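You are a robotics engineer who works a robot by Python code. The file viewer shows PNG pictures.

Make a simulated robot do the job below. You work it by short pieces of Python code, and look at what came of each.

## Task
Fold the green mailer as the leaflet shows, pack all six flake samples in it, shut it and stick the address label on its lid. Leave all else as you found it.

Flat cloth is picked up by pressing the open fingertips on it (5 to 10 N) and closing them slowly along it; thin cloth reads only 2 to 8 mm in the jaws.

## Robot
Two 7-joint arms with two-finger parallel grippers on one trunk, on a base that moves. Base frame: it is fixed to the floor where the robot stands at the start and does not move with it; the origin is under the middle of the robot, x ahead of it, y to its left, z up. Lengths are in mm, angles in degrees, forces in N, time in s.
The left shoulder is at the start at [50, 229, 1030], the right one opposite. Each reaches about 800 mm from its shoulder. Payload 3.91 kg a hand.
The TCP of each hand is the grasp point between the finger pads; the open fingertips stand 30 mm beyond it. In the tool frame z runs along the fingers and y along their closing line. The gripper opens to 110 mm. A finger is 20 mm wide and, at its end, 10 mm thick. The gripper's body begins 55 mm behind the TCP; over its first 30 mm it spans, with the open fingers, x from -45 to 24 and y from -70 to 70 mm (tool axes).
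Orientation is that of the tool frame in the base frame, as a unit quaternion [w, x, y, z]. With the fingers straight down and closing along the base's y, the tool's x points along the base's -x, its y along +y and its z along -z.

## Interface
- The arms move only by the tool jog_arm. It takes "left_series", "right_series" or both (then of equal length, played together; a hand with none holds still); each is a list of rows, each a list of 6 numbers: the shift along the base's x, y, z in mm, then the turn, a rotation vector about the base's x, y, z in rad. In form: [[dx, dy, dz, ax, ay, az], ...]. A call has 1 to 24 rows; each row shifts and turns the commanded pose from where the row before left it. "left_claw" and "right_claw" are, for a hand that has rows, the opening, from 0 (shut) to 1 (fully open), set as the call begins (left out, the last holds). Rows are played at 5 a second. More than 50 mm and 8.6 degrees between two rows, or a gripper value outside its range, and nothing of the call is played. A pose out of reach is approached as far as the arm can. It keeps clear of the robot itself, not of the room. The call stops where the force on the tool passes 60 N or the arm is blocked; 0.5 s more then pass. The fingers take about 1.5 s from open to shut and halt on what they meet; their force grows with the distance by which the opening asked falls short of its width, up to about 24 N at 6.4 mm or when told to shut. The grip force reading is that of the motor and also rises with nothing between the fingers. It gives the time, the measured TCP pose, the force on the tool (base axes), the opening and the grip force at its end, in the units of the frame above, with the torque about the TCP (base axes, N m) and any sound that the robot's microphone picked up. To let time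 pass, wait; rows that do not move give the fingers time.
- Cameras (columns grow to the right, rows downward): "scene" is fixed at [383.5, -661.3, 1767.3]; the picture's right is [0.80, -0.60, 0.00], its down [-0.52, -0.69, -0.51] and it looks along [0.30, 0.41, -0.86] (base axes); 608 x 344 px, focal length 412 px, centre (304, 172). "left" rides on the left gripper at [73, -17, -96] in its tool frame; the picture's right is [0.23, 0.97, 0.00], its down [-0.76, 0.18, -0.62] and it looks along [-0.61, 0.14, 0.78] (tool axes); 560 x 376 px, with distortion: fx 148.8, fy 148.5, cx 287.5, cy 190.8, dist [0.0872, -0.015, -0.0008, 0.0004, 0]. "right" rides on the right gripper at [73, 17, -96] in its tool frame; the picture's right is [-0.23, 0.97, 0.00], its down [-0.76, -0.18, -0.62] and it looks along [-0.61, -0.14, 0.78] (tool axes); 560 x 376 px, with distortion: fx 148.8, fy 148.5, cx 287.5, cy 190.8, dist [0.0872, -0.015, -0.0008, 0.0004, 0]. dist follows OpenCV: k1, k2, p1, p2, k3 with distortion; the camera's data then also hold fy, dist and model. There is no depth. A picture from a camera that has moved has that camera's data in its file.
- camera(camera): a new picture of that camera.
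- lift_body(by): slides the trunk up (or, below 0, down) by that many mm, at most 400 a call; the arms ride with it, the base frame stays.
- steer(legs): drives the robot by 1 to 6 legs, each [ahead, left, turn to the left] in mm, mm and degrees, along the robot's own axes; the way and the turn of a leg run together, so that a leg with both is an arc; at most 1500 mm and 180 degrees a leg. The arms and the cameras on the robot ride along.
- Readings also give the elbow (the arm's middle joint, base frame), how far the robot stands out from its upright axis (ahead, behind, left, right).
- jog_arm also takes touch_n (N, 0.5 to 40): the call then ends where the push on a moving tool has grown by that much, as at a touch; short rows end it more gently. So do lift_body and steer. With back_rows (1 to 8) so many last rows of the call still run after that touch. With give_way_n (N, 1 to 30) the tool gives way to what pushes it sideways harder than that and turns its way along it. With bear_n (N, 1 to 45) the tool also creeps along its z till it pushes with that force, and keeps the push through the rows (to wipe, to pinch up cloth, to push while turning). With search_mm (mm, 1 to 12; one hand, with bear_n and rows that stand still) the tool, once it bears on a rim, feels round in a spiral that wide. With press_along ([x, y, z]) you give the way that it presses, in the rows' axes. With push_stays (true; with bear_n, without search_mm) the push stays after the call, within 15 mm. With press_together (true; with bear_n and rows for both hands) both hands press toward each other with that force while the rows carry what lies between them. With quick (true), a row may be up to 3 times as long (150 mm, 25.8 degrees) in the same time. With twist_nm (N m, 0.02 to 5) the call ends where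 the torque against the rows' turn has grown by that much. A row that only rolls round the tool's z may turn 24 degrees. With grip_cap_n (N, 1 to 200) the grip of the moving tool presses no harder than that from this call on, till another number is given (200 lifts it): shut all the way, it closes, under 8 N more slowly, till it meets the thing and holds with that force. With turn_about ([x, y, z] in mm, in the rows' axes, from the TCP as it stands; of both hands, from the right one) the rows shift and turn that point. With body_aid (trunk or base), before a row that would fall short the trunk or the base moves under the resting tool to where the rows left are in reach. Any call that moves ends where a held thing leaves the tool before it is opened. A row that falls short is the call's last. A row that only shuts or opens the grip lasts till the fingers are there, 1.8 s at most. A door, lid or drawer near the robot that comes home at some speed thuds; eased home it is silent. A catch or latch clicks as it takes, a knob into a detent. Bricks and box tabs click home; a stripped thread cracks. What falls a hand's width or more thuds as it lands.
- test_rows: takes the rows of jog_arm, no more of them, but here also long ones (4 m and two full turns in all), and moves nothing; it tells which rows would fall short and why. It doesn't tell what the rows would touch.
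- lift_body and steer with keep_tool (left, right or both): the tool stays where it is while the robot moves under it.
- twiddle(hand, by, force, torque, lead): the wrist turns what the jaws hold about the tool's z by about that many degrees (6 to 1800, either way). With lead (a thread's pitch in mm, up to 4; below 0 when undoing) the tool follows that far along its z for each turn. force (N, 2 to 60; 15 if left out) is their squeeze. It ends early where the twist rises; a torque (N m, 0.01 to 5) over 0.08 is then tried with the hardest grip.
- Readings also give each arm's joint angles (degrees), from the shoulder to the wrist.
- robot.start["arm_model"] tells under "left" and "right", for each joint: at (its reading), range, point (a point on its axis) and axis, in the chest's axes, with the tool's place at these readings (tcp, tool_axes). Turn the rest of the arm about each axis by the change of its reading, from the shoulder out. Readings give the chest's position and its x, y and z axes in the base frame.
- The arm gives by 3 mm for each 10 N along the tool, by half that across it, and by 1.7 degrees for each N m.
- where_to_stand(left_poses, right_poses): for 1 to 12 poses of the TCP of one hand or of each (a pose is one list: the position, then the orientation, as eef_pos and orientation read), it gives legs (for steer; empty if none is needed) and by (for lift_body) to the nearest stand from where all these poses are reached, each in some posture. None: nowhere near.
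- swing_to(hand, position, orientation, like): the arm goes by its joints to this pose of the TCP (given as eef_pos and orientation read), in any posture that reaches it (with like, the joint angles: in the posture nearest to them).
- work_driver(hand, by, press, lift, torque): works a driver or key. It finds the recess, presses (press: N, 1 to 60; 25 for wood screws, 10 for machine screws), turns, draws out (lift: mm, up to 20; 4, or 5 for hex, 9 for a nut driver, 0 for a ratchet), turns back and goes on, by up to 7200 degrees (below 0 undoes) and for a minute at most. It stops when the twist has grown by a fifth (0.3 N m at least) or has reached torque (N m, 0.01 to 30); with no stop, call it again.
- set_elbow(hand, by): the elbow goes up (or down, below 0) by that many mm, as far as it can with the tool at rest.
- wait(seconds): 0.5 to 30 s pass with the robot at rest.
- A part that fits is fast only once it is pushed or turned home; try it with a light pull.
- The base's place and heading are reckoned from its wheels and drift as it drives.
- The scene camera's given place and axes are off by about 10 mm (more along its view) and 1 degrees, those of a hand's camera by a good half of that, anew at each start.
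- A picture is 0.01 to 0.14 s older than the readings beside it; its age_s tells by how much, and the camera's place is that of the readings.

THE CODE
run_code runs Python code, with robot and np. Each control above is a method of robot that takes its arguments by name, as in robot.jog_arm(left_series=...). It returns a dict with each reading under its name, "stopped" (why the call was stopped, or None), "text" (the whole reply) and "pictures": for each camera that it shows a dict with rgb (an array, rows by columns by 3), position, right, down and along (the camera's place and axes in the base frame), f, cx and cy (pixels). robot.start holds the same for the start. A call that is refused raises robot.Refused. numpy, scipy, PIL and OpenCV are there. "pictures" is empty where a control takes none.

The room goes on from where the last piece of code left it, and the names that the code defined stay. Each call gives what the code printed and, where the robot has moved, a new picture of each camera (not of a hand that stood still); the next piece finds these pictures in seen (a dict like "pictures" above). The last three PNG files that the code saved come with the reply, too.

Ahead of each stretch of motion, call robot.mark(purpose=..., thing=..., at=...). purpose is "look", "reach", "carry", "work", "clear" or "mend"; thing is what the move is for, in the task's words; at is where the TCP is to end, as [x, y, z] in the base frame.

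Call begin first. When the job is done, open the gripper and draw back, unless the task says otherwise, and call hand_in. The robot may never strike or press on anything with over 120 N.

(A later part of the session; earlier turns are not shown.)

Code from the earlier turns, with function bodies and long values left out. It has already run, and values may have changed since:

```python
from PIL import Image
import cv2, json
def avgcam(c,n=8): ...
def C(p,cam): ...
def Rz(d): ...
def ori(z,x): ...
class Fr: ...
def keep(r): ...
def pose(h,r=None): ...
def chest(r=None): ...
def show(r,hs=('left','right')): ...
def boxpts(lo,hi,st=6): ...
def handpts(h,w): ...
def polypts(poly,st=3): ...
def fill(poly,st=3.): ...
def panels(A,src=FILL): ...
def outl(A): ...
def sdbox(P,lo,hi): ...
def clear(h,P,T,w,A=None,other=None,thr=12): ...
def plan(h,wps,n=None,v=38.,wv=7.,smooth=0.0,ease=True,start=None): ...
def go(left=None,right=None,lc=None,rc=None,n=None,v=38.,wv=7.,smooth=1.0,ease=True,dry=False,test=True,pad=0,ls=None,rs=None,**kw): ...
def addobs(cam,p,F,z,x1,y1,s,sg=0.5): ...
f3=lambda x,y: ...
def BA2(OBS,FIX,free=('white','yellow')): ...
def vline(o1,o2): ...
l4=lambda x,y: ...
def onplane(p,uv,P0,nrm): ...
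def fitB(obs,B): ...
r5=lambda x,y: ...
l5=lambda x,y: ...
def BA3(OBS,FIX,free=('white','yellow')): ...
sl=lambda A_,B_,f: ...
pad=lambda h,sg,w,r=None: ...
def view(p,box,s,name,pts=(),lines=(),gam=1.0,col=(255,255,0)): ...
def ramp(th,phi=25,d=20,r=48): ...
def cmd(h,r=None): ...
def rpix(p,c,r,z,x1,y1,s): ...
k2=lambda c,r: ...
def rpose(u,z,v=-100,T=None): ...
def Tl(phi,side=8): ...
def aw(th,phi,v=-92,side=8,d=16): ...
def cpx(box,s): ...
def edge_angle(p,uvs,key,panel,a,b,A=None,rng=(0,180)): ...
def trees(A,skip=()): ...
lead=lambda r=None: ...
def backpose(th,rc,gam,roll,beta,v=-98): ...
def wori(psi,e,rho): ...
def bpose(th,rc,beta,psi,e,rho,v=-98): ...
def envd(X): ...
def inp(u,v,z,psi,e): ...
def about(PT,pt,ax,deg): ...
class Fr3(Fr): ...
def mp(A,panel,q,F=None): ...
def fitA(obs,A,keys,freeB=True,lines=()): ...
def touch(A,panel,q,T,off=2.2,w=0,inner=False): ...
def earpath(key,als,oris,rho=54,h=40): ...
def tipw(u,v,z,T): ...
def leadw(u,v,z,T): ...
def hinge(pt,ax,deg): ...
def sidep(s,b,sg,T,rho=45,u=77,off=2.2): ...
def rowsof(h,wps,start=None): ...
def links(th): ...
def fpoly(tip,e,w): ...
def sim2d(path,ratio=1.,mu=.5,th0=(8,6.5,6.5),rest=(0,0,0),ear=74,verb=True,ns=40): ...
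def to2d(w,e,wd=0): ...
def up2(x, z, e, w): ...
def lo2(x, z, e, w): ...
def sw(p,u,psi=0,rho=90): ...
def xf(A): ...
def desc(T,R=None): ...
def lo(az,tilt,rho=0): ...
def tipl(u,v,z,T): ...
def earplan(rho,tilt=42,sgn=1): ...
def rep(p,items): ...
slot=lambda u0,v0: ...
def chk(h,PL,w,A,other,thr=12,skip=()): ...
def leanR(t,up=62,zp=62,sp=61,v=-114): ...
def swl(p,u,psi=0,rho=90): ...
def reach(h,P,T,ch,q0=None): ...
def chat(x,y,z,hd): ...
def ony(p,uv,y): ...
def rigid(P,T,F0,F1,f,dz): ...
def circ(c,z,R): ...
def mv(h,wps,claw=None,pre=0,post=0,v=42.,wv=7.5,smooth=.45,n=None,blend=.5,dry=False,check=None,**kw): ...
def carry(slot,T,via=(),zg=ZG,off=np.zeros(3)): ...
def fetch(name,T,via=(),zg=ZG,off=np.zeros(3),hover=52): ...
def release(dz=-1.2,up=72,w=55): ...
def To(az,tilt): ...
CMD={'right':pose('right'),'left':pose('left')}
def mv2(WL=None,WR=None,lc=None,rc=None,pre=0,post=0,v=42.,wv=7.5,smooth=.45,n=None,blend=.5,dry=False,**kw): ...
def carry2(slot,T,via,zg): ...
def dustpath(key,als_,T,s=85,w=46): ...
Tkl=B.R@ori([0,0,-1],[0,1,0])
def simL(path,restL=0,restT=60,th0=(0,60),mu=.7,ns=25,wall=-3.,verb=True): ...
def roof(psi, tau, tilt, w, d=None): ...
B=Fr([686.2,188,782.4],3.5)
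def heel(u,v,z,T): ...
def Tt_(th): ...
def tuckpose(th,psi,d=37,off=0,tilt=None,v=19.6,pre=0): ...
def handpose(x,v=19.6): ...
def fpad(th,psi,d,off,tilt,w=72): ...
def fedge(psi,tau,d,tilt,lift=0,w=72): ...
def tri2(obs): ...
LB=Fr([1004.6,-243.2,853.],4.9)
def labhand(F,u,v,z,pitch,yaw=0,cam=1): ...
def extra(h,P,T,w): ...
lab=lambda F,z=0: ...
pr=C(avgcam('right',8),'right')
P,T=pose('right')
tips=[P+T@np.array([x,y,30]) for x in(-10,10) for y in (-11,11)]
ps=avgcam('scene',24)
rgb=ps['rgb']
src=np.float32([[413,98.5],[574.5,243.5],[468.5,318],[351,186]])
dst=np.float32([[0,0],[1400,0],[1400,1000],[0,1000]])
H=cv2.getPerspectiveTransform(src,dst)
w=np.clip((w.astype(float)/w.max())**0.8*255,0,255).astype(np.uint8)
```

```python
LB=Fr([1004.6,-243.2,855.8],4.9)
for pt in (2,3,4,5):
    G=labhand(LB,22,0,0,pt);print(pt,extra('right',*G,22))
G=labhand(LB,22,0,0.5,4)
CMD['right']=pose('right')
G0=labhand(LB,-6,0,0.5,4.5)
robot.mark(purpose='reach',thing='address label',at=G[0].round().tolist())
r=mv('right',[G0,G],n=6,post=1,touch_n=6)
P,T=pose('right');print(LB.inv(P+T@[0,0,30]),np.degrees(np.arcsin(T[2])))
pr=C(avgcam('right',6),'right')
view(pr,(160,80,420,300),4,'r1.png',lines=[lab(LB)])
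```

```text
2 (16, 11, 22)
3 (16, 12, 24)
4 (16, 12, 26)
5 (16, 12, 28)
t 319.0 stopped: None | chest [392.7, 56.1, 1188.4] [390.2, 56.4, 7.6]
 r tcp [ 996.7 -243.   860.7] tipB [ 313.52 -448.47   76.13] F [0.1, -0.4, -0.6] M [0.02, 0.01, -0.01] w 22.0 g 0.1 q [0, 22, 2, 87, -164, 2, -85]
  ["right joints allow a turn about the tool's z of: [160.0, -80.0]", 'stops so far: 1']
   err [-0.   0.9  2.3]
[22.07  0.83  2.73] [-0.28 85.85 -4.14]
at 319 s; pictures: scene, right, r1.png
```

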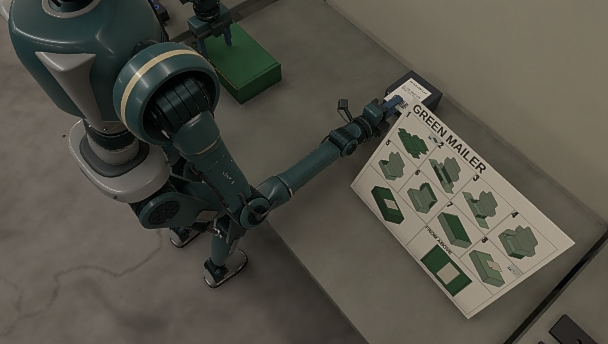

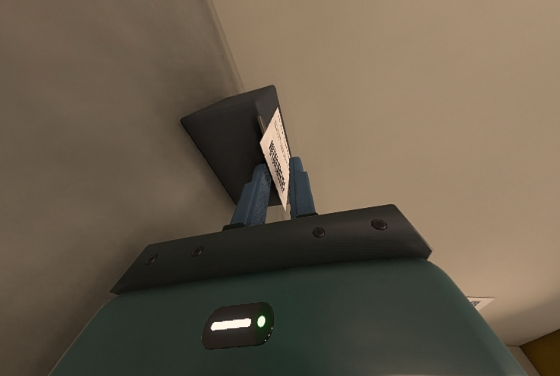

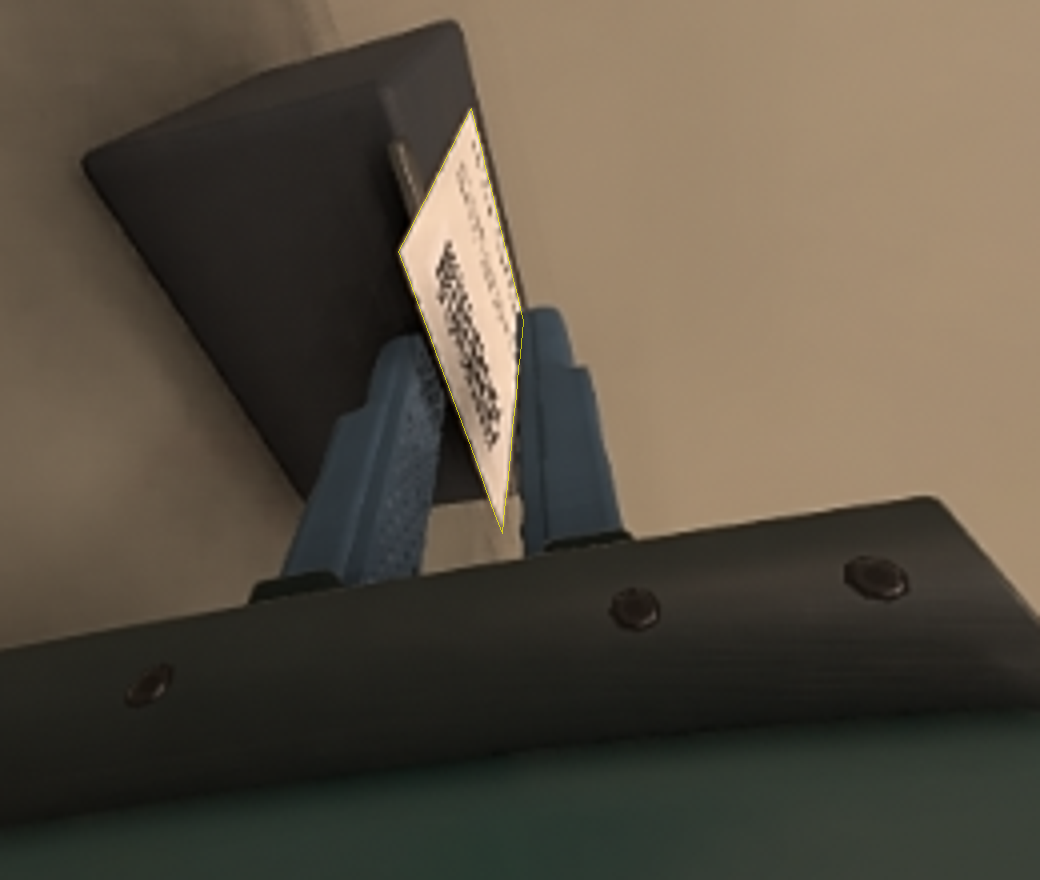

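```python
CMD['right']=pose('right')
G=labhand(LB,22,0.5,0.8,1.5)
print(extra('right',*G,22))
robot.mark(purpose='reach',thing='address label',at=G[0].round().tolist())
r=mv('right',[G],n=2,post=0)
r=keep(robot.jog_arm(right_series=[[0]*6],right_claw=0.0));show(r,['right'])
P,T=pose('right');print(LB.inv(P+T@[0,0,30]),np.degrees(np.arcsin(T[2])))
pr=C(avgcam('right',6),'right')
view(pr,(160,80,420,300),4,'r1.png',lines=[lab(LB)])
```

```text
(17, 11, 20)
t 319.8 stopped: None | chest [392.7, 56.1, 1188.4] [390.2, 56.4, 7.6]
 r tcp [ 996.4 -242.8  856. ] tipB [ 313.31 -448.24   72.89] F [0.3, -0.5, -0.2] M [-0.02, 0.0, 0.0] w 22.0 g 0.0 q [0, 22, 1, 85, -163, -3, -85]
  ["right joints allow a turn about the tool's z of: [310.0, -80.0]", 'stops so far: 1']
   err [-0.2  0.6 -1.4]
t 320.4 stopped: None | chest [392.6, 56.1, 1188.4] [390.2, 56.4, 7.6]
 r tcp [ 997.6 -243.7  856.9] tipB [ 314.45 -449.16   73.97] F [-0.4, -0.3, 1.3] M [0.03, -0.08, -0.05] w 0.0 g 22.6 q [0, 22, 1, 85, -163, -3, -85]
  ["right joints allow a turn about the tool's z of: [310.0, -80.0]", 'stops so far: 1']
[22.98  0.12  0.57] [ 0.39 88.91 -1.02]
at 320 s; pictures: scene, right, r1.png
```

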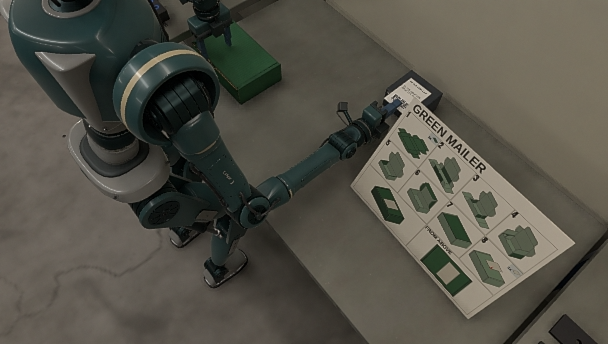

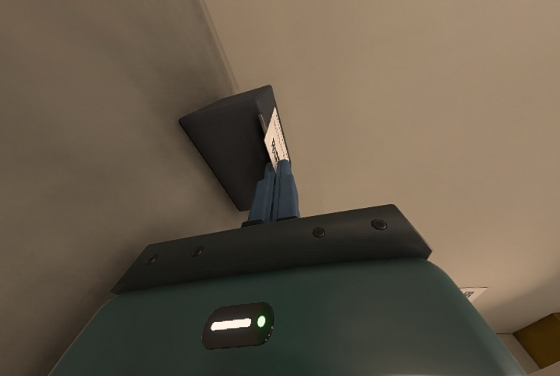

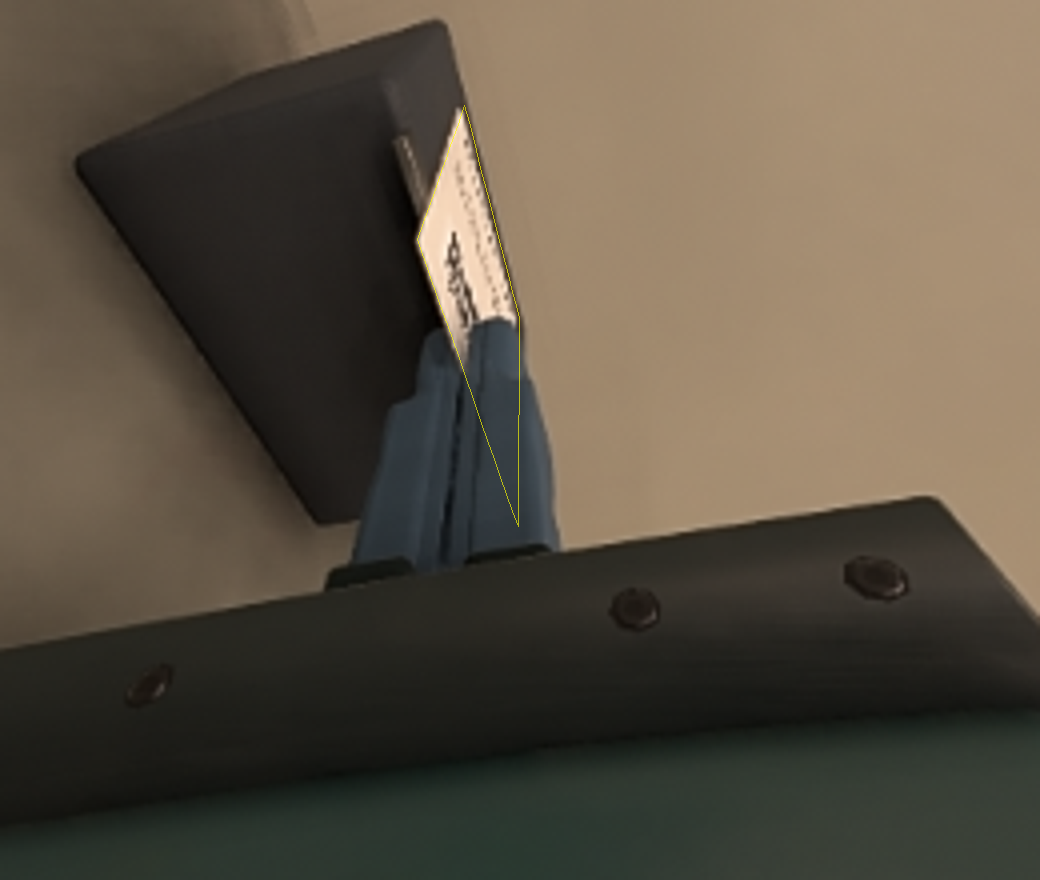

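```python
CMD['right']=pose('right')
P,T=pose('right')
# label in tool frame
LT=np.array([T.T@(x-P) for x in lab(LB,0.3)])
print(LT)
W=[labhand(LB,17,1,10,1),labhand(LB,-8,6,34,1)]
robot.mark(purpose='carry',thing='address label',at=W[-1][0].round().tolist())
r=mv('right',W,n=6,touch_n=10)
P,T=pose('right')
pr=C(avgcam('right',6),'right')
view(pr,(160,60,420,280),4,'r1.png',lines=[[P+T@x for x in LT]])
ps=avgcam('scene',6);view(ps,(320,50,470,150),7,'s1.png',gam=.8)
```

```text
[[ 37.59  -0.93   7.05]
 [ 37.54   1.08 120.33]
 [-37.86   1.59 120.29]
 [-37.81  -0.42   7.01]
 [ 37.59  -0.93   7.05]]
t 322.8 stopped: None | chest [392.7, 56.1, 1188.7] [390.2, 56.4, 7.6]
 r tcp [ 965.4 -240.5  888.1] tipB [ 282.5  -444.09  105.  ] F [0.4, 0.0, -0.5] M [0.0, 0.0, 0.01] w 0.0 g 22.9 q [-6, 19, 7, 97, -147, 4, -104]
  ["right joints allow a turn about the tool's z of: [130.0, -80.0]", 'stops so far: 1']
   err [-0.8 -0.  -2.2]
at 323 s; pictures: scene, right, r1.png, s1.png
```

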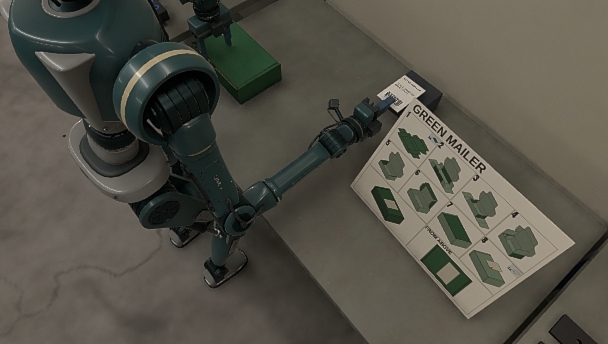

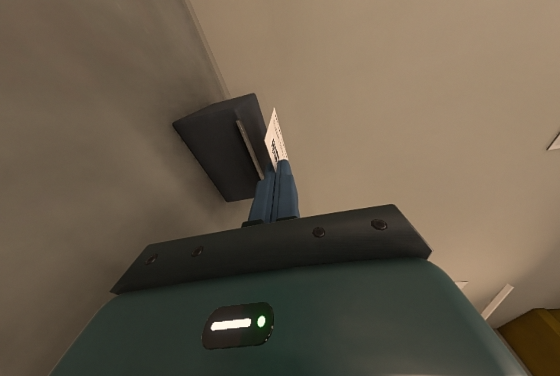

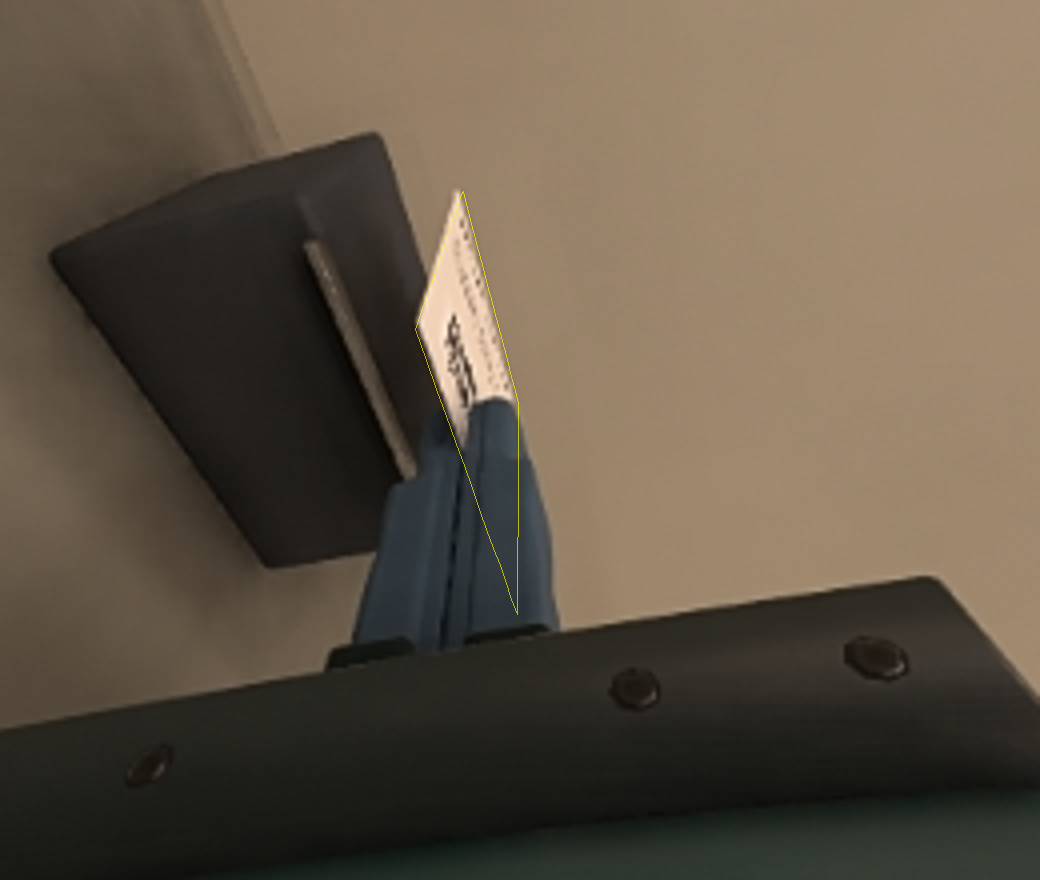

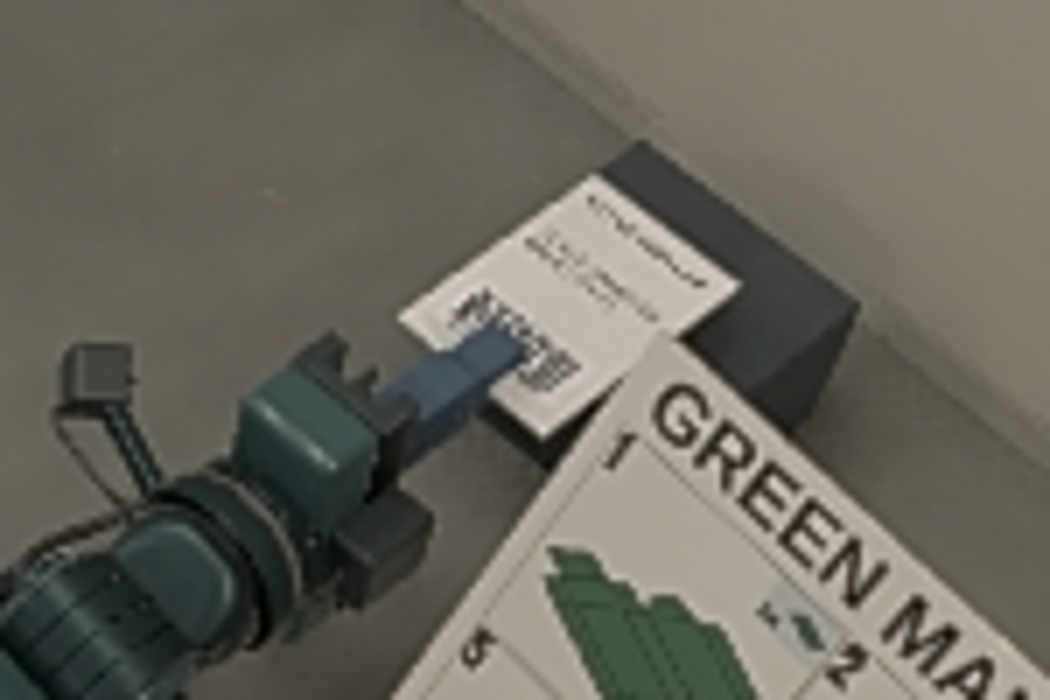

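```python
print(Tkl)
from scipy.spatial.transform import Rotation as Rot
def virt(PT,ah,lf,turn=0,base=(390.2,56.4,7.6)):
    h=np.radians(base[2]);b0=np.array([base[0],base[1],0]);Rz=lambda a:Rot.from_euler('z',a).as_matrix()
    b1=b0+Rz(h)@np.array([ah,lf,0]);R=Rz(-np.radians(turn))
    return b0+R@(np.array(PT[0])-b1),R@PT[1]
def longrows(h,wps):
    P,T=pose(h);rows=[]
    for p,t in wps:
        rows.append(list(p-P)+list(Rot.from_matrix(t@T.T).as_rotvec()));P,T=p,t
    return np.round(rows,4).tolist()
for ah,lf,tn in ((-140,110,0),(-140,60,0),(-120,110,0),(-100,140,0),(-160,80,0),(-120,60,10),(-170,110,0)):
    WR=[labhand(B,43,-100,125,9),labhand(B,43,-20,100,9),labhand(B,43,-20,82,9),labhand(B,5,-20,88,9),labhand(B,0,-120,130,9)]
    t=robot.test_rows(right_series=longrows('right',[virt(w,ah,lf,tn) for w in WR]))['text']
    print(ah,lf,tn,t[:260].replace('\n',' '))
```

```text
[[-0.07  1.    0.  ]
 [ 1.    0.07  0.  ]
 [ 0.    0.   -1.  ]]
-140 110 0 right hand would fall short: row 1, 2, 3, 4, 5 (row 1: the arm would meet the robot's body; short by 162.0 mm and 5.0 degrees; another posture of the arm reaches the last pose; with body_aid the robot looks for a place from which the rows are in reach)
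-140 60 0 right hand would fall short: row 1, 2, 3, 4, 5 (row 1: the arm would meet the robot's body; short by 209.0 mm and 5.0 degrees; another posture of the arm reaches the last pose; with body_aid the robot looks for a place from which the rows are in reach)
-120 110 0 right hand would fall short: row 1, 2, 3, 4, 5 (row 1: the arm would meet the robot's body; short by 165.0 mm and 5.0 degrees; another posture of the arm reaches the last pose; with body_aid the robot looks for a place from which the rows are in reach)
-100 140 0 right hand would fall short: row 1, 2, 3, 4, 5 (row 1: the arm would meet the robot's body; short by 135.0 mm and 4.0 degrees; another posture of the arm reaches the last pose; with body_aid the robot looks for a place from which the rows are in reach)
-160 80 0 right hand would fall short: row 1, 2, 3, 4, 5 (row 1: the arm would meet the robot's body; short by 191.0 mm and 5.0 degrees; another posture of the arm reaches the last pose; with body_aid the robot looks for a place from which the rows are in reach)
-120 60 10 right hand would fall short: row 1, 2, 3, 4, 5 (row 1: the arm would meet the robot's body; short by 179.0 mm and 9.0 degrees; another posture of the arm reaches the last pose; with body_aid the robot looks for a place from which the rows are in reach)
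-170 110 0 right hand would fall short: row 1, 2, 3, 4, 5 (row 1: the arm would meet the robot's body; short by 158.0 mm and 5.0 degrees; another posture of the arm reaches the last pose; with body_aid the robot looks for a place from which the rows are in reach)
at 323 s; pictures: scene
```

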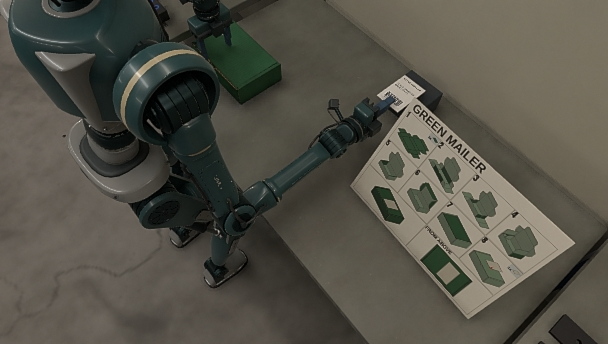

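```python
def pq(PT):
    q=Rot.from_matrix(PT[1]).as_quat();return list(np.round(PT[0],1))+list(np.round([q[3],q[0],q[1],q[2]],4))
WR=[labhand(B,43,-20,100,9),labhand(B,43,-20,82,9),labhand(B,5,-20,88,9)]
TL=B.R@ori([0,0,-1],[0,1,0])
WL=[tipl(120,-20,68,TL),tipl(35,-20,68,TL),tipl(120,10,110,TL)]
print(robot.where_to_stand(left_poses=[pq(w) for w in WL],right_poses=[pq(w) for w in WR])['text'])
print(robot.where_to_stand(right_poses=[pq(w) for w in WR])['text'])
print(r['text'])
print(robot.start['arm_model']['right'])
```

```text
legs: [[-75.0, -75.0, 0.0]]
by: -400.0
legs: [[-75.0, 0.0, 0.0]]
by: -400.0
t: 322.8
left_eef_pos: [713.9, 211.5, 901.9]
left_orientation: [0.0, 0.681, 0.732, 0.002]
left_force: [-0.3, 0.7, 0.6]
left_torque: [0.0, -0.03, -0.01]
left_gripper_width: 71.7
left_grasp_force: 0.0
left_joint angles: [73.5, 38.5, -92.3, 122.9, 72.2, -86.7, -8.4]
left_elbow: [629.3, 498.4, 1116.7]
right_eef_pos: [965.4, -240.5, 888.1]
right_orientation: [0.475, 0.482, 0.528, 0.512]
right_force: [0.4, 0.0, -0.5]
right_torque: [0.0, 0.0, 0.01]
right_gripper_width: 0.0
right_grasp_force: 22.9
right_joint angles: [-6.1, 19.3, 6.8, 97.2, -146.7, 4.4, -103.8]
right_elbow: [476.7, -267.9, 896.0]
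right joints allow a turn about the tool's z of: [130.0, -80.0]
trunk travel left (down, up): [-408.0, 95.0]
robot x, y, heading: [390.2, 56.4, 7.6]
stands out: [558.0, 295.0, 465.0, 413.0]
chest position: [392.7, 56.1, 1188.7]
chest axes: [[0.9909, 0.1346, 0.0], [-0.1346, 0.9909, 0.0], [0.0, 0.0, 1.0]]
stops so far: 1
{'at': [37.66, 94.05, -10.21, 130.06, -69.02, 108.49, -138.18], 'range': [[-66.0, 170.0], [-23.0, 147.0], [-147.0, 147.0], [2.0, 144.0], [-164.0, 164.0], [-115.0, 115.0], [-172.0, 172.0]], 'point': [[50.0, -164.6, 0.0], [50.0, -229.0, 0.0], [46.0, -321.8, 5.2], [54.4, -538.5, 26.5], [133.0, -493.2, 63.8], [277.2, -364.2, 128.5], [277.2, -364.2, 73.5]], 'axis': [[0.0, -1.0, 0.0], [-0.7916, 0.0, -0.611], [-0.0431, -0.9975, 0.0558], [-0.4595, 0.0694, 0.8855], [0.7067, 0.6324, 0.3171], [-0.6668, 0.7452, 0.0], [-0.0001, -0.0001, -1.0]], 'slides': [False, False, False, False, False, False, False], 'tcp': [277.2, -364.2, -61.5], 'tool_axes': [[-1.0, -0.0001, 0.0001], [-0.0001, 1.0, -0.0001], [-0.0001, -0.0001, -1.0]]}
at 323 s; pictures: scene
```

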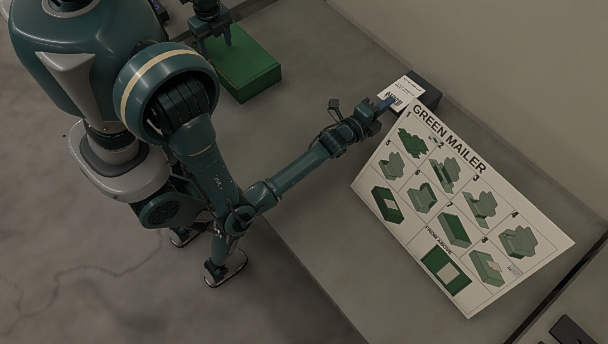

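```python
from scipy.optimize import least_squares
AM=robot.start['arm_model']
def fkq(h,q,chestp,head):
    m=AM[h];pts=np.array(m['point'],float);ax=np.array(m['axis'],float);ax/=np.linalg.norm(ax,axis=1)[:,None]
    tcp=np.array(m['tcp'],float);TA=np.array(m['tool_axes'],float).T
    R=np.eye(3);t=np.zeros(3);J=[]
    for i in range(7):
        J.append(R@pts[i]+t)
        Ri=Rot.from_rotvec(ax[i]*np.radians(q[i]-m['at'][i])).as_matrix()
        t=t+R@(pts[i]-Ri@pts[i]);R=R@Ri
    Rc=Rot.from_euler('z',head,degrees=True).as_matrix();cp=np.array(chestp,float)
    return cp+Rc@(R@tcp+t),Rc@R@TA,np.array([cp+Rc@j for j in J])
q0=np.array(r['right_joint angles']);Pf,Tf,J=fkq('right',q0,r['chest position'],7.73)
print(Pf,pose('right')[0],J[3],np.abs(Tf-pose('right')[1]).max())
def ikq(h,PT,chestp,head,q0,fix=None,w=0.02):
    rg=np.array(AM[h]['range'])
    def f(q):
        P,T,J=fkq(h,q,chestp,head);e=np.r_[P-PT[0],200*Rot.from_matrix(T@PT[1].T).as_rotvec(),w*(q-q0)]
        if fix: e=np.r_[e,2*(q[fix[0]]-fix[1])]
        return e
    s=least_squares(f,np.clip(q0,rg[:,0]+1,rg[:,1]-1),bounds=(rg[:,0],rg[:,1]));return s.x,np.abs(s.fun[:6]).max()
def stand(ah,lf,tn=0):
    h=np.radians(7.6);return np.array([392.7+ah*np.cos(h)-lf*np.sin(h),56.1+ah*np.sin(h)+lf*np.cos(h),1188.7]),7.7+tn
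for st in ((-140,110,0),(-140,160,0),(-100,130,-10),(-180,110,0),(-140,60,0)):
    cp,hd=stand(*st)
    for j2 in (10,20,30,40):
        q,e=ikq('right',labhand(B,43,-20,82,9),cp,hd,q0,(1,j2));J=fkq('right',q,cp,hd)[2]
        Rc=Rot.from_euler('z',hd,degrees=True).as_matrix()
        print(st,j2,q.round(),round(e,1),'elbow rel',((J[3]-cp)@Rc).round(),'wrist rel',((J[5]-cp)@Rc).round())
```

```text
[ 965.68 -240.72  888.71] [ 965.4 -240.5  888.1] [ 475.98 -269.29  896.4 ] 0.0020036140999174796
(-140, 110, 0) 10 [  69.   10. -127.  101.  -13. -103. -144.] 0.0 elbow rel [ 333. -267. -121.] wrist rel [ 273.  -26. -290.]
(-140, 110, 0) 20 [  39.   20.  -91.  101.  -42.  -88. -172.] 0.3 elbow rel [ 236. -318. -232.] wrist rel [ 273.  -26. -290.]
(-140, 110, 0) 30 [  39.   22.  -91.  103.  -43.  -86. -172.] 5.5 elbow rel [ 233. -329. -230.] wrist rel [ 272.  -36. -288.]
(-140, 110, 0) 40 [  38.   25.  -91.  105.  -43.  -84. -172.] 11.3 elbow rel [ 230. -339. -228.] wrist rel [ 271.  -47. -286.]
(-140, 160, 0) 10 [ -19.  -13.   -9.  106. -164.    2. -120.] 35.9 elbow rel [ -29. -158. -292.] wrist rel [ 269. -125. -319.]
(-140, 160, 0) 20 [ -18.   -8.  -11.  106. -164.    2. -115.] 45.8 elbow rel [ -26. -184. -298.] wrist rel [ 270. -138. -320.]
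(-140, 160, 0) 30 [ -17.   -2.  -12.  107. -164.    3. -110.] 56.3 elbow rel [ -22. -212. -302.] wrist rel [ 272. -153. -320.]
(-140, 160, 0) 40 [ -16.    3.  -14.  107. -164.    5. -105.] 67.4 elbow rel [ -16. -241. -303.] wrist rel [ 276. -168. -317.]
(-100, 130, -10) 10 [  60.   10. -120.  103.  -26.  -99. -155.] 0.0 elbow rel [ 313. -266. -162.] wrist rel [ 237.   -5. -290.]
(-100, 130, -10) 20 [  40.   17.  -98.  103.  -43.  -86. -172.] 1.9 elbow rel [ 244. -303. -231.] wrist rel [ 238.   -8. -290.]
(-100, 130, -10) 30 [  39.   20.  -97.  105.  -45.  -83. -172.] 7.8 elbow rel [ 238. -315. -232.] wrist rel [ 238.  -20. -290.]
(-100, 130, -10) 40 [  39.   22.  -96.  106.  -46.  -80. -172.] 13.8 elbow rel [ 232. -326. -232.] wrist rel [ 239.  -31. -289.]
(-180, 110, 0) 10 [  40.   17.  -87.   93.  -41.  -83. -172.] 5.2 elbow rel [ 244. -302. -231.] wrist rel [ 314.  -16. -293.]
(-180, 110, 0) 20 [  40.   19.  -88.   95.  -40.  -82. -172.] 0.4 elbow rel [ 244. -313. -228.] wrist rel [ 313.  -27. -290.]
(-180, 110, 0) 30 [  -9.   -8.  -14.   96. -164.    0. -114.] 60.9 elbow rel [  23. -181. -306.] wrist rel [ 314. -109. -329.]
(-180, 110, 0) 40 [  -7.   -3.  -17.   97. -164.    2. -109.] 72.7 elbow rel [  29. -209. -309.] wrist rel [ 317. -125. -326.]
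(-140, 60, 0) 10 [  49.   10. -103.   94.  -32.  -96. -165.] 0.1 elbow rel [ 280. -264. -205.] wrist rel [ 273.   24. -290.]
(-140, 60, 0) 20 [  40.   13.  -93.   96.  -41.  -89. -172.] 5.0 elbow rel [ 248. -280. -234.] wrist rel [ 272.   14. -289.]
(-140, 60, 0) 30 [  40.   15.  -93.   98.  -41.  -87. -172.] 10.8 elbow rel [ 246. -291. -233.] wrist rel [ 272.    3. -288.]
(-140, 60, 0) 40 [  40.   17.  -93.  100.  -41.  -86. -172.] 16.7 elbow rel [ 243. -302. -232.] wrist rel [ 271.   -8. -286.]
at 323 s; pictures: none, as the robot has not moved
```

```python
def rolled(PT,deg): return PT[0],PT[1]@Rot.from_euler('z',deg,degrees=True).as_matrix()
def tst(st,WRv,WLv):
    a={'right_series':rowsof('right',WRv),'left_series':rowsof('left',WLv)}
    return robot.test_rows(**a)['text'].replace('\n',' ')
P0,T0=pose('right');PL0,TL0=pose('left')
for st in ((-140,110,0),(-180,110,0),(-200,130,0)):
  fin=[virt(w,*st) for w in (labhand(B,43,-20,110,9),labhand(B,43,-20,82,9),labhand(B,5,-20,88,9))]
  Lh=virt(tipl(125,-10,125,TL),*st)
  for roll in (0,25,-25):
    for pit in (0,-15,20):
      Tv=Rot.from_rotvec(np.radians(pit)*np.array([-.1,1,0])).as_matrix()@T0
      v1=rolled((P0+[-20,30,40],Tv),roll);v2=rolled(((P0+fin[0][0])/2+[0,0,40],Tv),roll)
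      t=tst(st,[v1,v2]+fin,[((PL0+Lh[0])/2+[0,30,0],TL0),Lh,Lh,Lh,Lh])
      print(st,roll,pit,t[:170])
```

```text
(-140, 110, 0) 0 0 right hand would fall short: row 2, 3, 4, 5 (row 2: the arm would meet the robot's body; short by 66.0 mm and 0.0 degrees; another posture of the arm reaches the last pos
(-140, 110, 0) 0 -15 right hand would fall short: row 3, 4, 5 (row 3: the arm would meet the robot's body; short by 139.0 mm and 18.0 degrees; another posture of the arm reaches the last pose
(-140, 110, 0) 0 20 right hand would fall short: row 2, 3, 4, 5 (row 2: the arm would meet the robot's body; short by 116.0 mm and 0.0 degrees; another posture of the arm reaches the last po
(-140, 110, 0) 25 0 right hand would fall short: row 2, 3, 4, 5 (row 2: the arm would meet the robot's body; short by 68.0 mm and 0.0 degrees; another posture of the arm reaches the last pos
(-140, 110, 0) 25 -15 every row is in reach
(-140, 110, 0) 25 20 right hand would fall short: row 2, 3, 4, 5 (row 2: the arm would meet the robot's body; short by 116.0 mm and 0.0 degrees; another posture of the arm reaches the last po
(-140, 110, 0) -25 0 right hand would fall short: row 2, 3, 4, 5 (row 2: the arm would meet the robot's body; short by 65.0 mm and 0.0 degrees; another posture of the arm reaches the last pos
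(-140, 110, 0) -25 -15 right hand would fall short: row 3, 4, 5 (row 3: the arm would meet the robot's body; short by 173.0 mm and 33.0 degrees; another posture of the arm reaches the last pose
(-140, 110, 0) -25 20 right hand would fall short: row 2, 3, 4, 5 (row 2: the arm would meet the robot's body; short by 116.0 mm and 0.0 degrees; another posture of the arm reaches the last po
(-180, 110, 0) 0 0 left hand would fall short: row 2, 3, 4, 5 (row 2: the arm is stretched; short by 16.0 mm and 0.0 degrees; no clear posture reaches the last pose from here; it does with 
(-180, 110, 0) 0 -15 left hand would fall short: row 2, 3, 4, 5 (row 2: the arm is stretched; short by 16.0 mm and 0.0 degrees; no clear posture reaches the last pose from here; it does with 
(-180, 110, 0) 0 20 left hand would fall short: row 2, 3, 4, 5 (row 2: the arm is stretched; short by 16.0 mm and 0.0 degrees; no clear posture reaches the last pose from here; it does with 
(-180, 110, 0) 25 0 left hand would fall short: row 2, 3, 4, 5 (row 2: the arm is stretched; short by 16.0 mm and 0.0 degrees; no clear posture reaches the last pose from here; it does with 
(-180, 110, 0) 25 -15 left hand would fall short: row 2, 3, 4, 5 (row 2: the arm is stretched; short by 14.0 mm and 0.0 degrees; no clear posture reaches the last pose from here; it does with 
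(-180, 110, 0) 25 20 left hand would fall short: row 2, 3, 4, 5 (row 2: the arm is stretched; short by 14.0 mm and 0.0 degrees; no clear posture reaches the last pose from here; it does with 
(-180, 110, 0) -25 0 left hand would fall short: row 2, 3, 4, 5 (row 2: the arm is stretched; short by 16.0 mm and 0.0 degrees; no clear posture reaches the last pose from here; it does with 
(-180, 110, 0) -25 -15 left hand would fall short: row 2, 3, 4, 5 (row 2: the arm is stretched; short by 14.0 mm and 0.0 degrees; no clear posture reaches the last pose from here; it does with 
(-180, 110, 0) -25 20 left hand would fall short: row 2, 3, 4, 5 (row 2: the arm is stretched; short by 14.0 mm and 0.0 degrees; no clear posture reaches the last pose from here; it does with 
(-200, 130, 0) 0 0 left hand would fall short: row 2, 3, 4, 5 (row 2: joint 2, 4 at its end (1 is at the shoulder); short by 42.0 mm and 0.0 degrees; no clear posture reaches the last pose 
(-200, 130, 0) 0 -15 left hand would fall short: row 2, 3, 4, 5 (row 2: joint 2, 4 at its end (1 is at the shoulder); short by 42.0 mm and 0.0 degrees; no clear posture reaches the last pose 
(-200, 130, 0) 0 20 left hand would fall short: row 2, 3, 4, 5 (row 2: joint 2, 4 at its end (1 is at the shoulder); short by 42.0 mm and 0.0 degrees; no clear posture reaches the last pose 
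(-200, 130, 0) 25 0 left hand would fall short: row 2, 3, 4, 5 (row 2: joint 2, 4 at its end (1 is at the shoulder); short by 42.0 mm and 0.0 degrees; no clear posture reaches the last pose 
(-200, 130, 0) 25 -15 left hand would fall short: row 2, 3, 4, 5 (row 2: joint 2, 4 at its end (1 is at the shoulder); short by 42.0 mm and 0.0 degrees; no clear posture reaches the last pose 
(-200, 130, 0) 25 20 left hand would fall short: row 2, 3, 4, 5 (row 2: joint 2, 4 at its end (1 is at the shoulder); short by 42.0 mm and 0.0 degrees; no clear posture reaches the last pose 
(-200, 130, 0) -25 0 left hand would fall short: row 2, 3, 4, 5 (row 2: joint 2, 4 at its end (1 is at the shoulder); short by 42.0 mm and 0.0 degrees; no clear posture reaches the last pose 
(-200, 130, 0) -25 -15 left hand would fall short: row 2, 3, 4, 5 (row 2: joint 2, 4 at its end (1 is at the shoulder); short by 42.0 mm and 0.0 degrees; no clear posture reaches the last pose 
(-200, 130, 0) -25 20 left hand would fall short: row 2, 3, 4, 5 (row 2: joint 2, 4 at its end (1 is at the shoulder); short by 42.0 mm and 0.0 degrees; no clear posture reaches the last pose
at 323 s; pictures: scene
```

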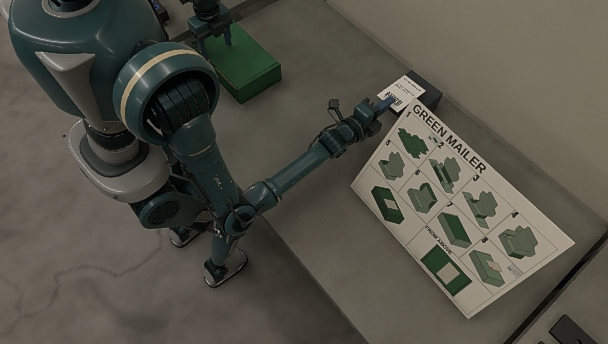

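```python
p0=robot.start['pictures']['scene']
def foot(x,y,hd,z):
    F=Fr([x,y,z],hd);return [F.p(a,b,0) for a,b in((190,218),(190,-218),(-295,-218),(-295,218),(190,218))]
view(p0,(0,0,330,260),3,'s1.png',lines=[foot(237,146,7.6,0),foot(237,146,7.6,600),[[520,367,838],[520,900,838]],[[520,367,780],[520,-600,780]]],gam=.7)
def lT(az,t):
    a,t=np.radians([az,t]);d=np.array([np.sin(t)*np.cos(a),np.sin(t)*np.sin(a),-np.cos(t)]);return B.R@ori(d,[0,1,0])
for st in ((-140,110,0),(-125,120,0),(-110,130,0)):
  fin=[virt(w,*st) for w in (labhand(B,43,-20,110,9),labhand(B,43,-20,82,9),labhand(B,43,-20,82,9),labhand(B,0,-20,88,9),labhand(B,0,-100,120,9))]
  for az,tl in ((0,0),(-45,20)):
    T_=lT(az,tl)
    Ls=[virt(tipl(*x,T_),*st) for x in ((125,-10,125),(125,-20,100),(125,-20,66),(125,-20,66),(40,-20,66))]
    for roll,pit in ((25,-15),(35,-15),(25,-8),(15,-15),(35,-5)):
      Tv=Rot.from_rotvec(np.radians(pit)*np.array([-.1,1,0])).as_matrix()@T0
      v1=rolled((P0+[-20,30,40],Tv),roll);v2=rolled(((P0+fin[0][0])/2+[0,0,40],Tv),roll)
      t=tst(st,[v1,v2]+fin,[((PL0+Ls[0][0])/2+[0,30,0],TL0),Ls[0]]+Ls)
      print(st,az,tl,roll,pit,t[:130])
```

```text
(-140, 110, 0) 0 0 25 -15 every row is in reach
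(-140, 110, 0) 0 0 35 -15 right hand would fall short: row 3 (row 3: the arm would meet the robot's body; short by 126.0 mm and 31.0 degrees; another postur
(-140, 110, 0) 0 0 25 -8 right hand would fall short: row 2, 3, 4, 5, 6, 7 (row 2: the arm would meet the robot's body; short by 43.0 mm and 0.0 degrees; a
(-140, 110, 0) 0 0 15 -15 right hand would fall short: row 3 (row 3: the arm would meet the robot's body; short by 126.0 mm and 20.0 degrees; another postur
(-140, 110, 0) 0 0 35 -5 right hand would fall short: row 2, 3, 4, 5, 6, 7 (row 2: the arm would meet the robot's body; short by 69.0 mm and 0.0 degrees; a
(-140, 110, 0) -45 20 25 -15 right hand would fall short: row 3 (row 3: the arm would meet the robot's body; short by 130.0 mm and 25.0 degrees; another postur
(-140, 110, 0) -45 20 35 -15 right hand would fall short: row 3 (row 3: the arm would meet the robot's body; short by 126.0 mm and 31.0 degrees; another postur
(-140, 110, 0) -45 20 25 -8 right hand would fall short: row 2, 3, 4, 5, 6, 7 (row 2: the arm would meet the robot's body; short by 42.0 mm and 0.0 degrees; a
(-140, 110, 0) -45 20 15 -15 right hand would fall short: row 3 (row 3: the arm would meet the robot's body; short by 131.0 mm and 21.0 degrees; another postur
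(-140, 110, 0) -45 20 35 -5 right hand would fall short: row 2, 3, 4, 5, 6, 7 (row 2: the arm would meet the robot's body; short by 67.0 mm and 0.0 degrees; a
(-125, 120, 0) 0 0 25 -15 right hand would fall short: row 3 (row 3: the arm would meet the robot's body; short by 114.0 mm and 23.0 degrees; another postur
(-125, 120, 0) 0 0 35 -15 right hand would fall short: row 3 (row 3: the arm would meet the robot's body; short by 109.0 mm and 27.0 degrees; another postur
(-125, 120, 0) 0 0 25 -8 right hand would fall short: row 2, 3, 4, 5, 6, 7 (row 2: the arm would meet the robot's body; short by 38.0 mm and 0.0 degrees; a
(-125, 120, 0) 0 0 15 -15 right hand would fall short: row 3 (row 3: the arm would meet the robot's body; short by 126.0 mm and 21.0 degrees; another postur
(-125, 120, 0) 0 0 35 -5 right hand would fall short: row 2, 3, 4, 5, 6, 7 (row 2: the arm would meet the robot's body; short by 67.0 mm and 0.0 degrees; a
(-125, 120, 0) -45 20 25 -15 right hand would fall short: row 3 (row 3: the arm would meet the robot's body; short by 114.0 mm and 23.0 degrees; another postur
(-125, 120, 0) -45 20 35 -15 right hand would fall short: row 3 (row 3: the arm would meet the robot's body; short by 109.0 mm and 27.0 degrees; another postur
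(-125, 120, 0) -45 20 25 -8 right hand would fall short: row 2, 3, 4, 5, 6, 7 (row 2: the arm would meet the robot's body; short by 37.0 mm and 0.0 degrees; a
(-125, 120, 0) -45 20 15 -15 right hand would fall short: row 3 (row 3: the arm would meet the robot's body; short by 127.0 mm and 21.0 degrees; another postur
(-125, 120, 0) -45 20 35 -5 right hand would fall short: row 2, 3, 4, 5, 6, 7 (row 2: the arm would meet the robot's body; short by 65.0 mm and 0.0 degrees; a
(-110, 130, 0) 0 0 25 -15 right hand would fall short: row 3 (row 3: the arm would meet the robot's body; short by 113.0 mm and 23.0 degrees; another postur
(-110, 130, 0) 0 0 35 -15 every row is in reach
(-110, 130, 0) 0 0 25 -8 right hand would fall short: row 2, 3, 4, 5, 6, 7 (row 2: the arm would meet the robot's body; short by 33.0 mm and 0.0 degrees; a
(-110, 130, 0) 0 0 15 -15 right hand would fall short: row 3 (row 3: the arm would meet the robot's body; short by 115.0 mm and 19.0 degrees; another postur
(-110, 130, 0) 0 0 35 -5 right hand would fall short: row 2, 3, 4, 5, 6, 7 (row 2: the arm would meet the robot's body; short by 43.0 mm and 0.0 degrees; a
(-110, 130, 0) -45 20 25 -15 right hand would fall short: row 3 (row 3: the arm would meet the robot's body; short by 114.0 mm and 23.0 degrees; another postur
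(-110, 130, 0) -45 20 35 -15 every row is in reach
(-110, 130, 0) -45 20 25 -8 right hand would fall short: row 2, 3, 4, 5, 6, 7 (row 2: the arm would meet the robot's body; short by 31.0 mm and 0.0 degrees; a
(-110, 130, 0) -45 20 15 -15 right hand would fall short: row 3 (row 3: the arm would meet the robot's body; short by 114.0 mm and 19.0 degrees; another postur
(-110, 130, 0) -45 20 35 -5 right hand would fall short: row 2, 3, 4, 5, 6, 7 (row 2: the arm would meet the robot's body; short by 43.0 mm and 0.0 degrees; a
at 323 s; pictures: scene, s1.png
```

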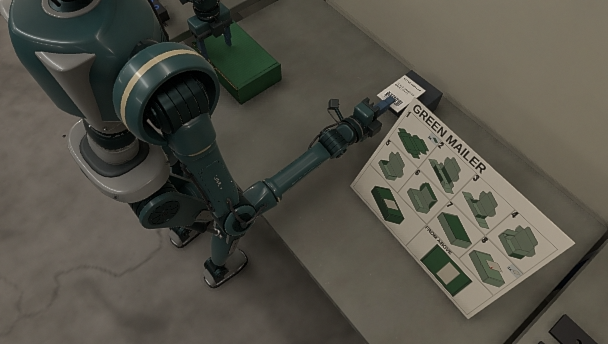

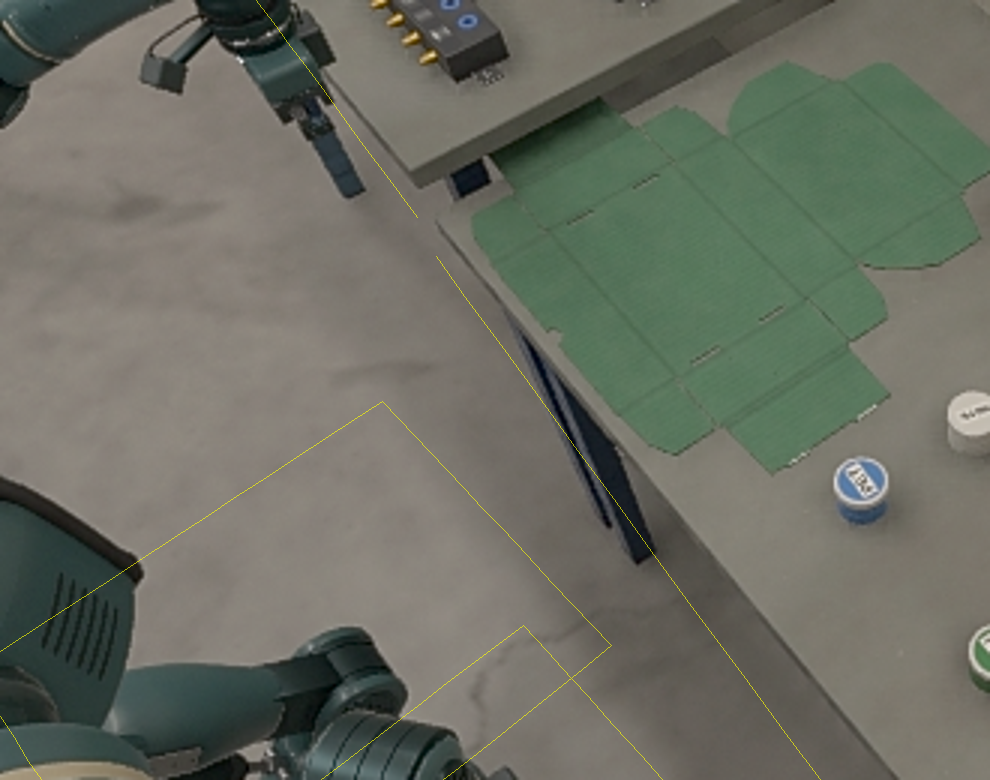

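```python
def tst2(WLv,WRv,n,extraR=(),extraL=()):
    rl=plan('left',WLv,n,42,7.5,.45,True,pose('left'))[0];rr=plan('right',WRv,n,42,7.5,.45,True,pose('right'))[0]
    mx=max(np.linalg.norm(rr[:,:3],axis=1).max(),np.linalg.norm(rl[:,:3],axis=1).max()),np.degrees(np.linalg.norm(rr[:,3:],axis=1).max())
    R=rr.round(5).tolist()+rowsof('right',extraR,WRv[-1]);L=rl.round(5).tolist()+rowsof('left',extraL,WLv[-1])
    return np.round(mx,1),robot.test_rows(right_series=R,left_series=L)['text'].replace('\n',' ')
st=(-130,120,0)
T_=lT(-45,15)
fin=[virt(w,*st) for w in (labhand(B,43,-20,105,9),labhand(B,43,-20,82,9),labhand(B,43,-20,82,9),labhand(B,0,-20,88,9),labhand(B,0,-100,120,9))]
Ls=[virt(tipl(*x,T_),*st) for x in ((125,20,135),(125,-20,100),(125,-20,66),(125,-20,66),(40,-20,66))]
for roll in (0,15,30):
  for pit in (-15,-25):
    for dz in (10,35):
      Tv=Rot.from_rotvec(np.radians(pit)*np.array([-.1,1,0])).as_matrix()@T0
      v1=rolled((P0+[-15,25,dz],Tv),roll*.5);v2=rolled((P0*.35+fin[0][0]*.65+[0,0,dz],Rot.from_rotvec(np.radians(pit*.7)*np.array([-.1,1,0])).as_matrix()@T0),roll)
      mx,t=tst2([((PL0+Ls[0][0])/2+[0,20,10],TL0),Ls[0]],[v1,v2,fin[0]],16,fin[1:],Ls[1:])
      print(roll,pit,dz,mx,t[:150])
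```

```text
0 -15 10 [25.7  4.6] right hand would fall short: row 12, 13, 14, 15, 16, 17, 18, 19, 20 (row 12: the arm would meet the robot's body; short by 17.0 mm and 2.0 degrees; an
0 -15 35 [26.   4.6] right hand would fall short: row 11, 12, 13, 14, 15, 16, 17, 18, 19, 20 (row 11: the arm would meet the robot's body; short by 16.0 mm and 1.0 degrees
0 -25 10 [31.2  5.6] right hand would fall short: row 13 (row 13: the arm would meet the robot's body; short by 23.0 mm and 5.0 degrees; another posture of the arm reaches
0 -25 35 [31.2  5.6] right hand would fall short: row 12 (row 12: the arm would meet the robot's body; short by 7.0 mm and 1.0 degrees; another posture of the arm reaches 
15 -15 10 [27.5  4.9] right hand would fall short: row 12 (row 12: the arm would meet the robot's body; short by 25.0 mm and 4.0 degrees; another posture of the arm reaches
15 -15 35 [27.5  4.9] right hand would fall short: row 11 (row 11: the arm would meet the robot's body; short by 7.0 mm and 0.0 degrees; another posture of the arm reaches 
15 -25 10 [33.2  5.9] right hand would fall short: row 12 (row 12: the arm would meet the robot's body; short by 12.0 mm and 3.0 degrees; another posture of the arm reaches
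15 -25 35 [33.2  5.9] right hand would fall short: row 12 (row 12: the arm would meet the robot's body; short by 12.0 mm and 3.0 degrees; another posture of the arm reaches
30 -15 10 [33.4  6. ] right hand would fall short: row 11 (row 11: the arm would meet the robot's body; short by 8.0 mm and 2.0 degrees; another posture of the arm reaches 
30 -15 35 [33.4  6. ] every row is in reach
30 -25 10 [37.9  6.8] right hand would fall short: row 12 (row 12: the arm would meet the robot's body; short by 10.0 mm and 3.0 degrees; another posture of the arm reaches
30 -25 35 [37.9  6.8] right hand would fall short: row 12 (row 12: the arm would meet the robot's body; short by 8.0 mm and 3.0 degrees; another posture of the arm reaches
at 323 s; pictures: scene
```

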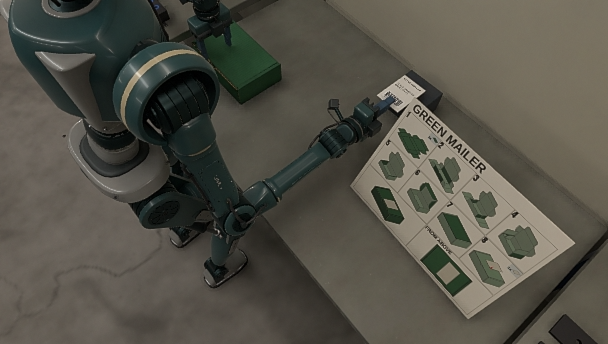

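```python
st=(-130,120,0);cp,hd=stand(*st)
tgt=labhand(B,43,-20,115,9)
q1,e=ikq('right',tgt,cp,hd,np.array([55,15,-110,100,-28,-96,-158.]),(6,-160));print(q1.round(),e)
for zz,uu in ((82,43),(88,0)):
    q,e=ikq('right',labhand(B,uu,-20,zz,9),cp,hd,q1);print(q.round(),round(e,2),fkq('right',q,cp,hd)[2][3].round())
for s in np.linspace(0,1,11):
    P,T,J=fkq('right',q0+(q1-q0)*s,cp,hd)
    X=np.vstack([P+v@T.T for v in handpts('right',0).values()]);L=P+LT@T.T
    print(round(s,1),P.round(),'z',T[:,2].round(2),'y',T[:,1].round(2),'minz hand',X[:,2].min().round(),'label',L[:,2].min().round(),'elbow',J[3].round())
```

```text
[  60.   20. -112.  109.  -26. -102. -160.] 0.001438864792703498
[  57.   18. -114.  104.  -28. -100. -157.] 0.0 [ 584. -109. 1019.]
[  55.   18. -116.  110.  -30. -108. -158.] 0.0 [ 578. -106. 1009.]
0.0 [ 821. -139.  889.] z [ 1.    0.08 -0.02] y [0.02 0.01 1.  ] minz hand 831.0 label 887.0 elbow [ 331. -168.  896.]
0.1 [837. -47. 953.] z [0.95 0.21 0.21] y [-0.18 -0.17  0.97] minz hand 851.0 label 950.0 elbow [ 364. -159.  896.]
0.2 [ 832.   27. 1010.] z [0.88 0.26 0.4 ] y [-0.3  -0.35  0.89] minz hand 873.0 label 1004.0 elbow [ 396. -151.  899.]
0.3 [ 818.   84. 1053.] z [0.82 0.24 0.51] y [-0.34 -0.52  0.79] minz hand 893.0 label 1043.0 elbow [ 427. -144.  906.]
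0.4 [ 801.  130. 1076.] z [0.81 0.22 0.55] y [-0.31 -0.64  0.71] minz hand 910.0 label 1063.0 elbow [ 457. -137.  916.]
0.5 [ 784.  168. 1080.] z [0.83 0.21 0.52] y [-0.25 -0.7   0.67] minz hand 920.0 label 1064.0 elbow [ 484. -131.  929.]
0.6 [ 766.  200. 1066.] z [0.88 0.22 0.43] y [-0.16 -0.7   0.69] minz hand 923.0 label 1046.0 elbow [ 510. -125.  945.]
0.7 [ 748.  222. 1034.] z [0.93 0.24 0.29] y [-0.07 -0.64  0.76] minz hand 918.0 label 1014.0 elbow [ 534. -121.  964.]
0.8 [730. 228. 991.] z [0.96 0.24 0.12] y [ 0.02 -0.5   0.86] minz hand 906.0 label 973.0 elbow [ 556. -118.  985.]
0.9 [713. 211. 943.] z [ 0.98  0.18 -0.04] y [ 0.09 -0.28  0.96] minz hand 883.0 label 929.0 elbow [ 575. -116. 1008.]
1.0 [701. 169. 902.] z [ 0.99  0.06 -0.16] y [0.16 0.01 0.99] minz hand 856.0 label 884.0 elbow [ 592. -115. 1033.]
at 323 s; pictures: none, as the robot has not moved
```

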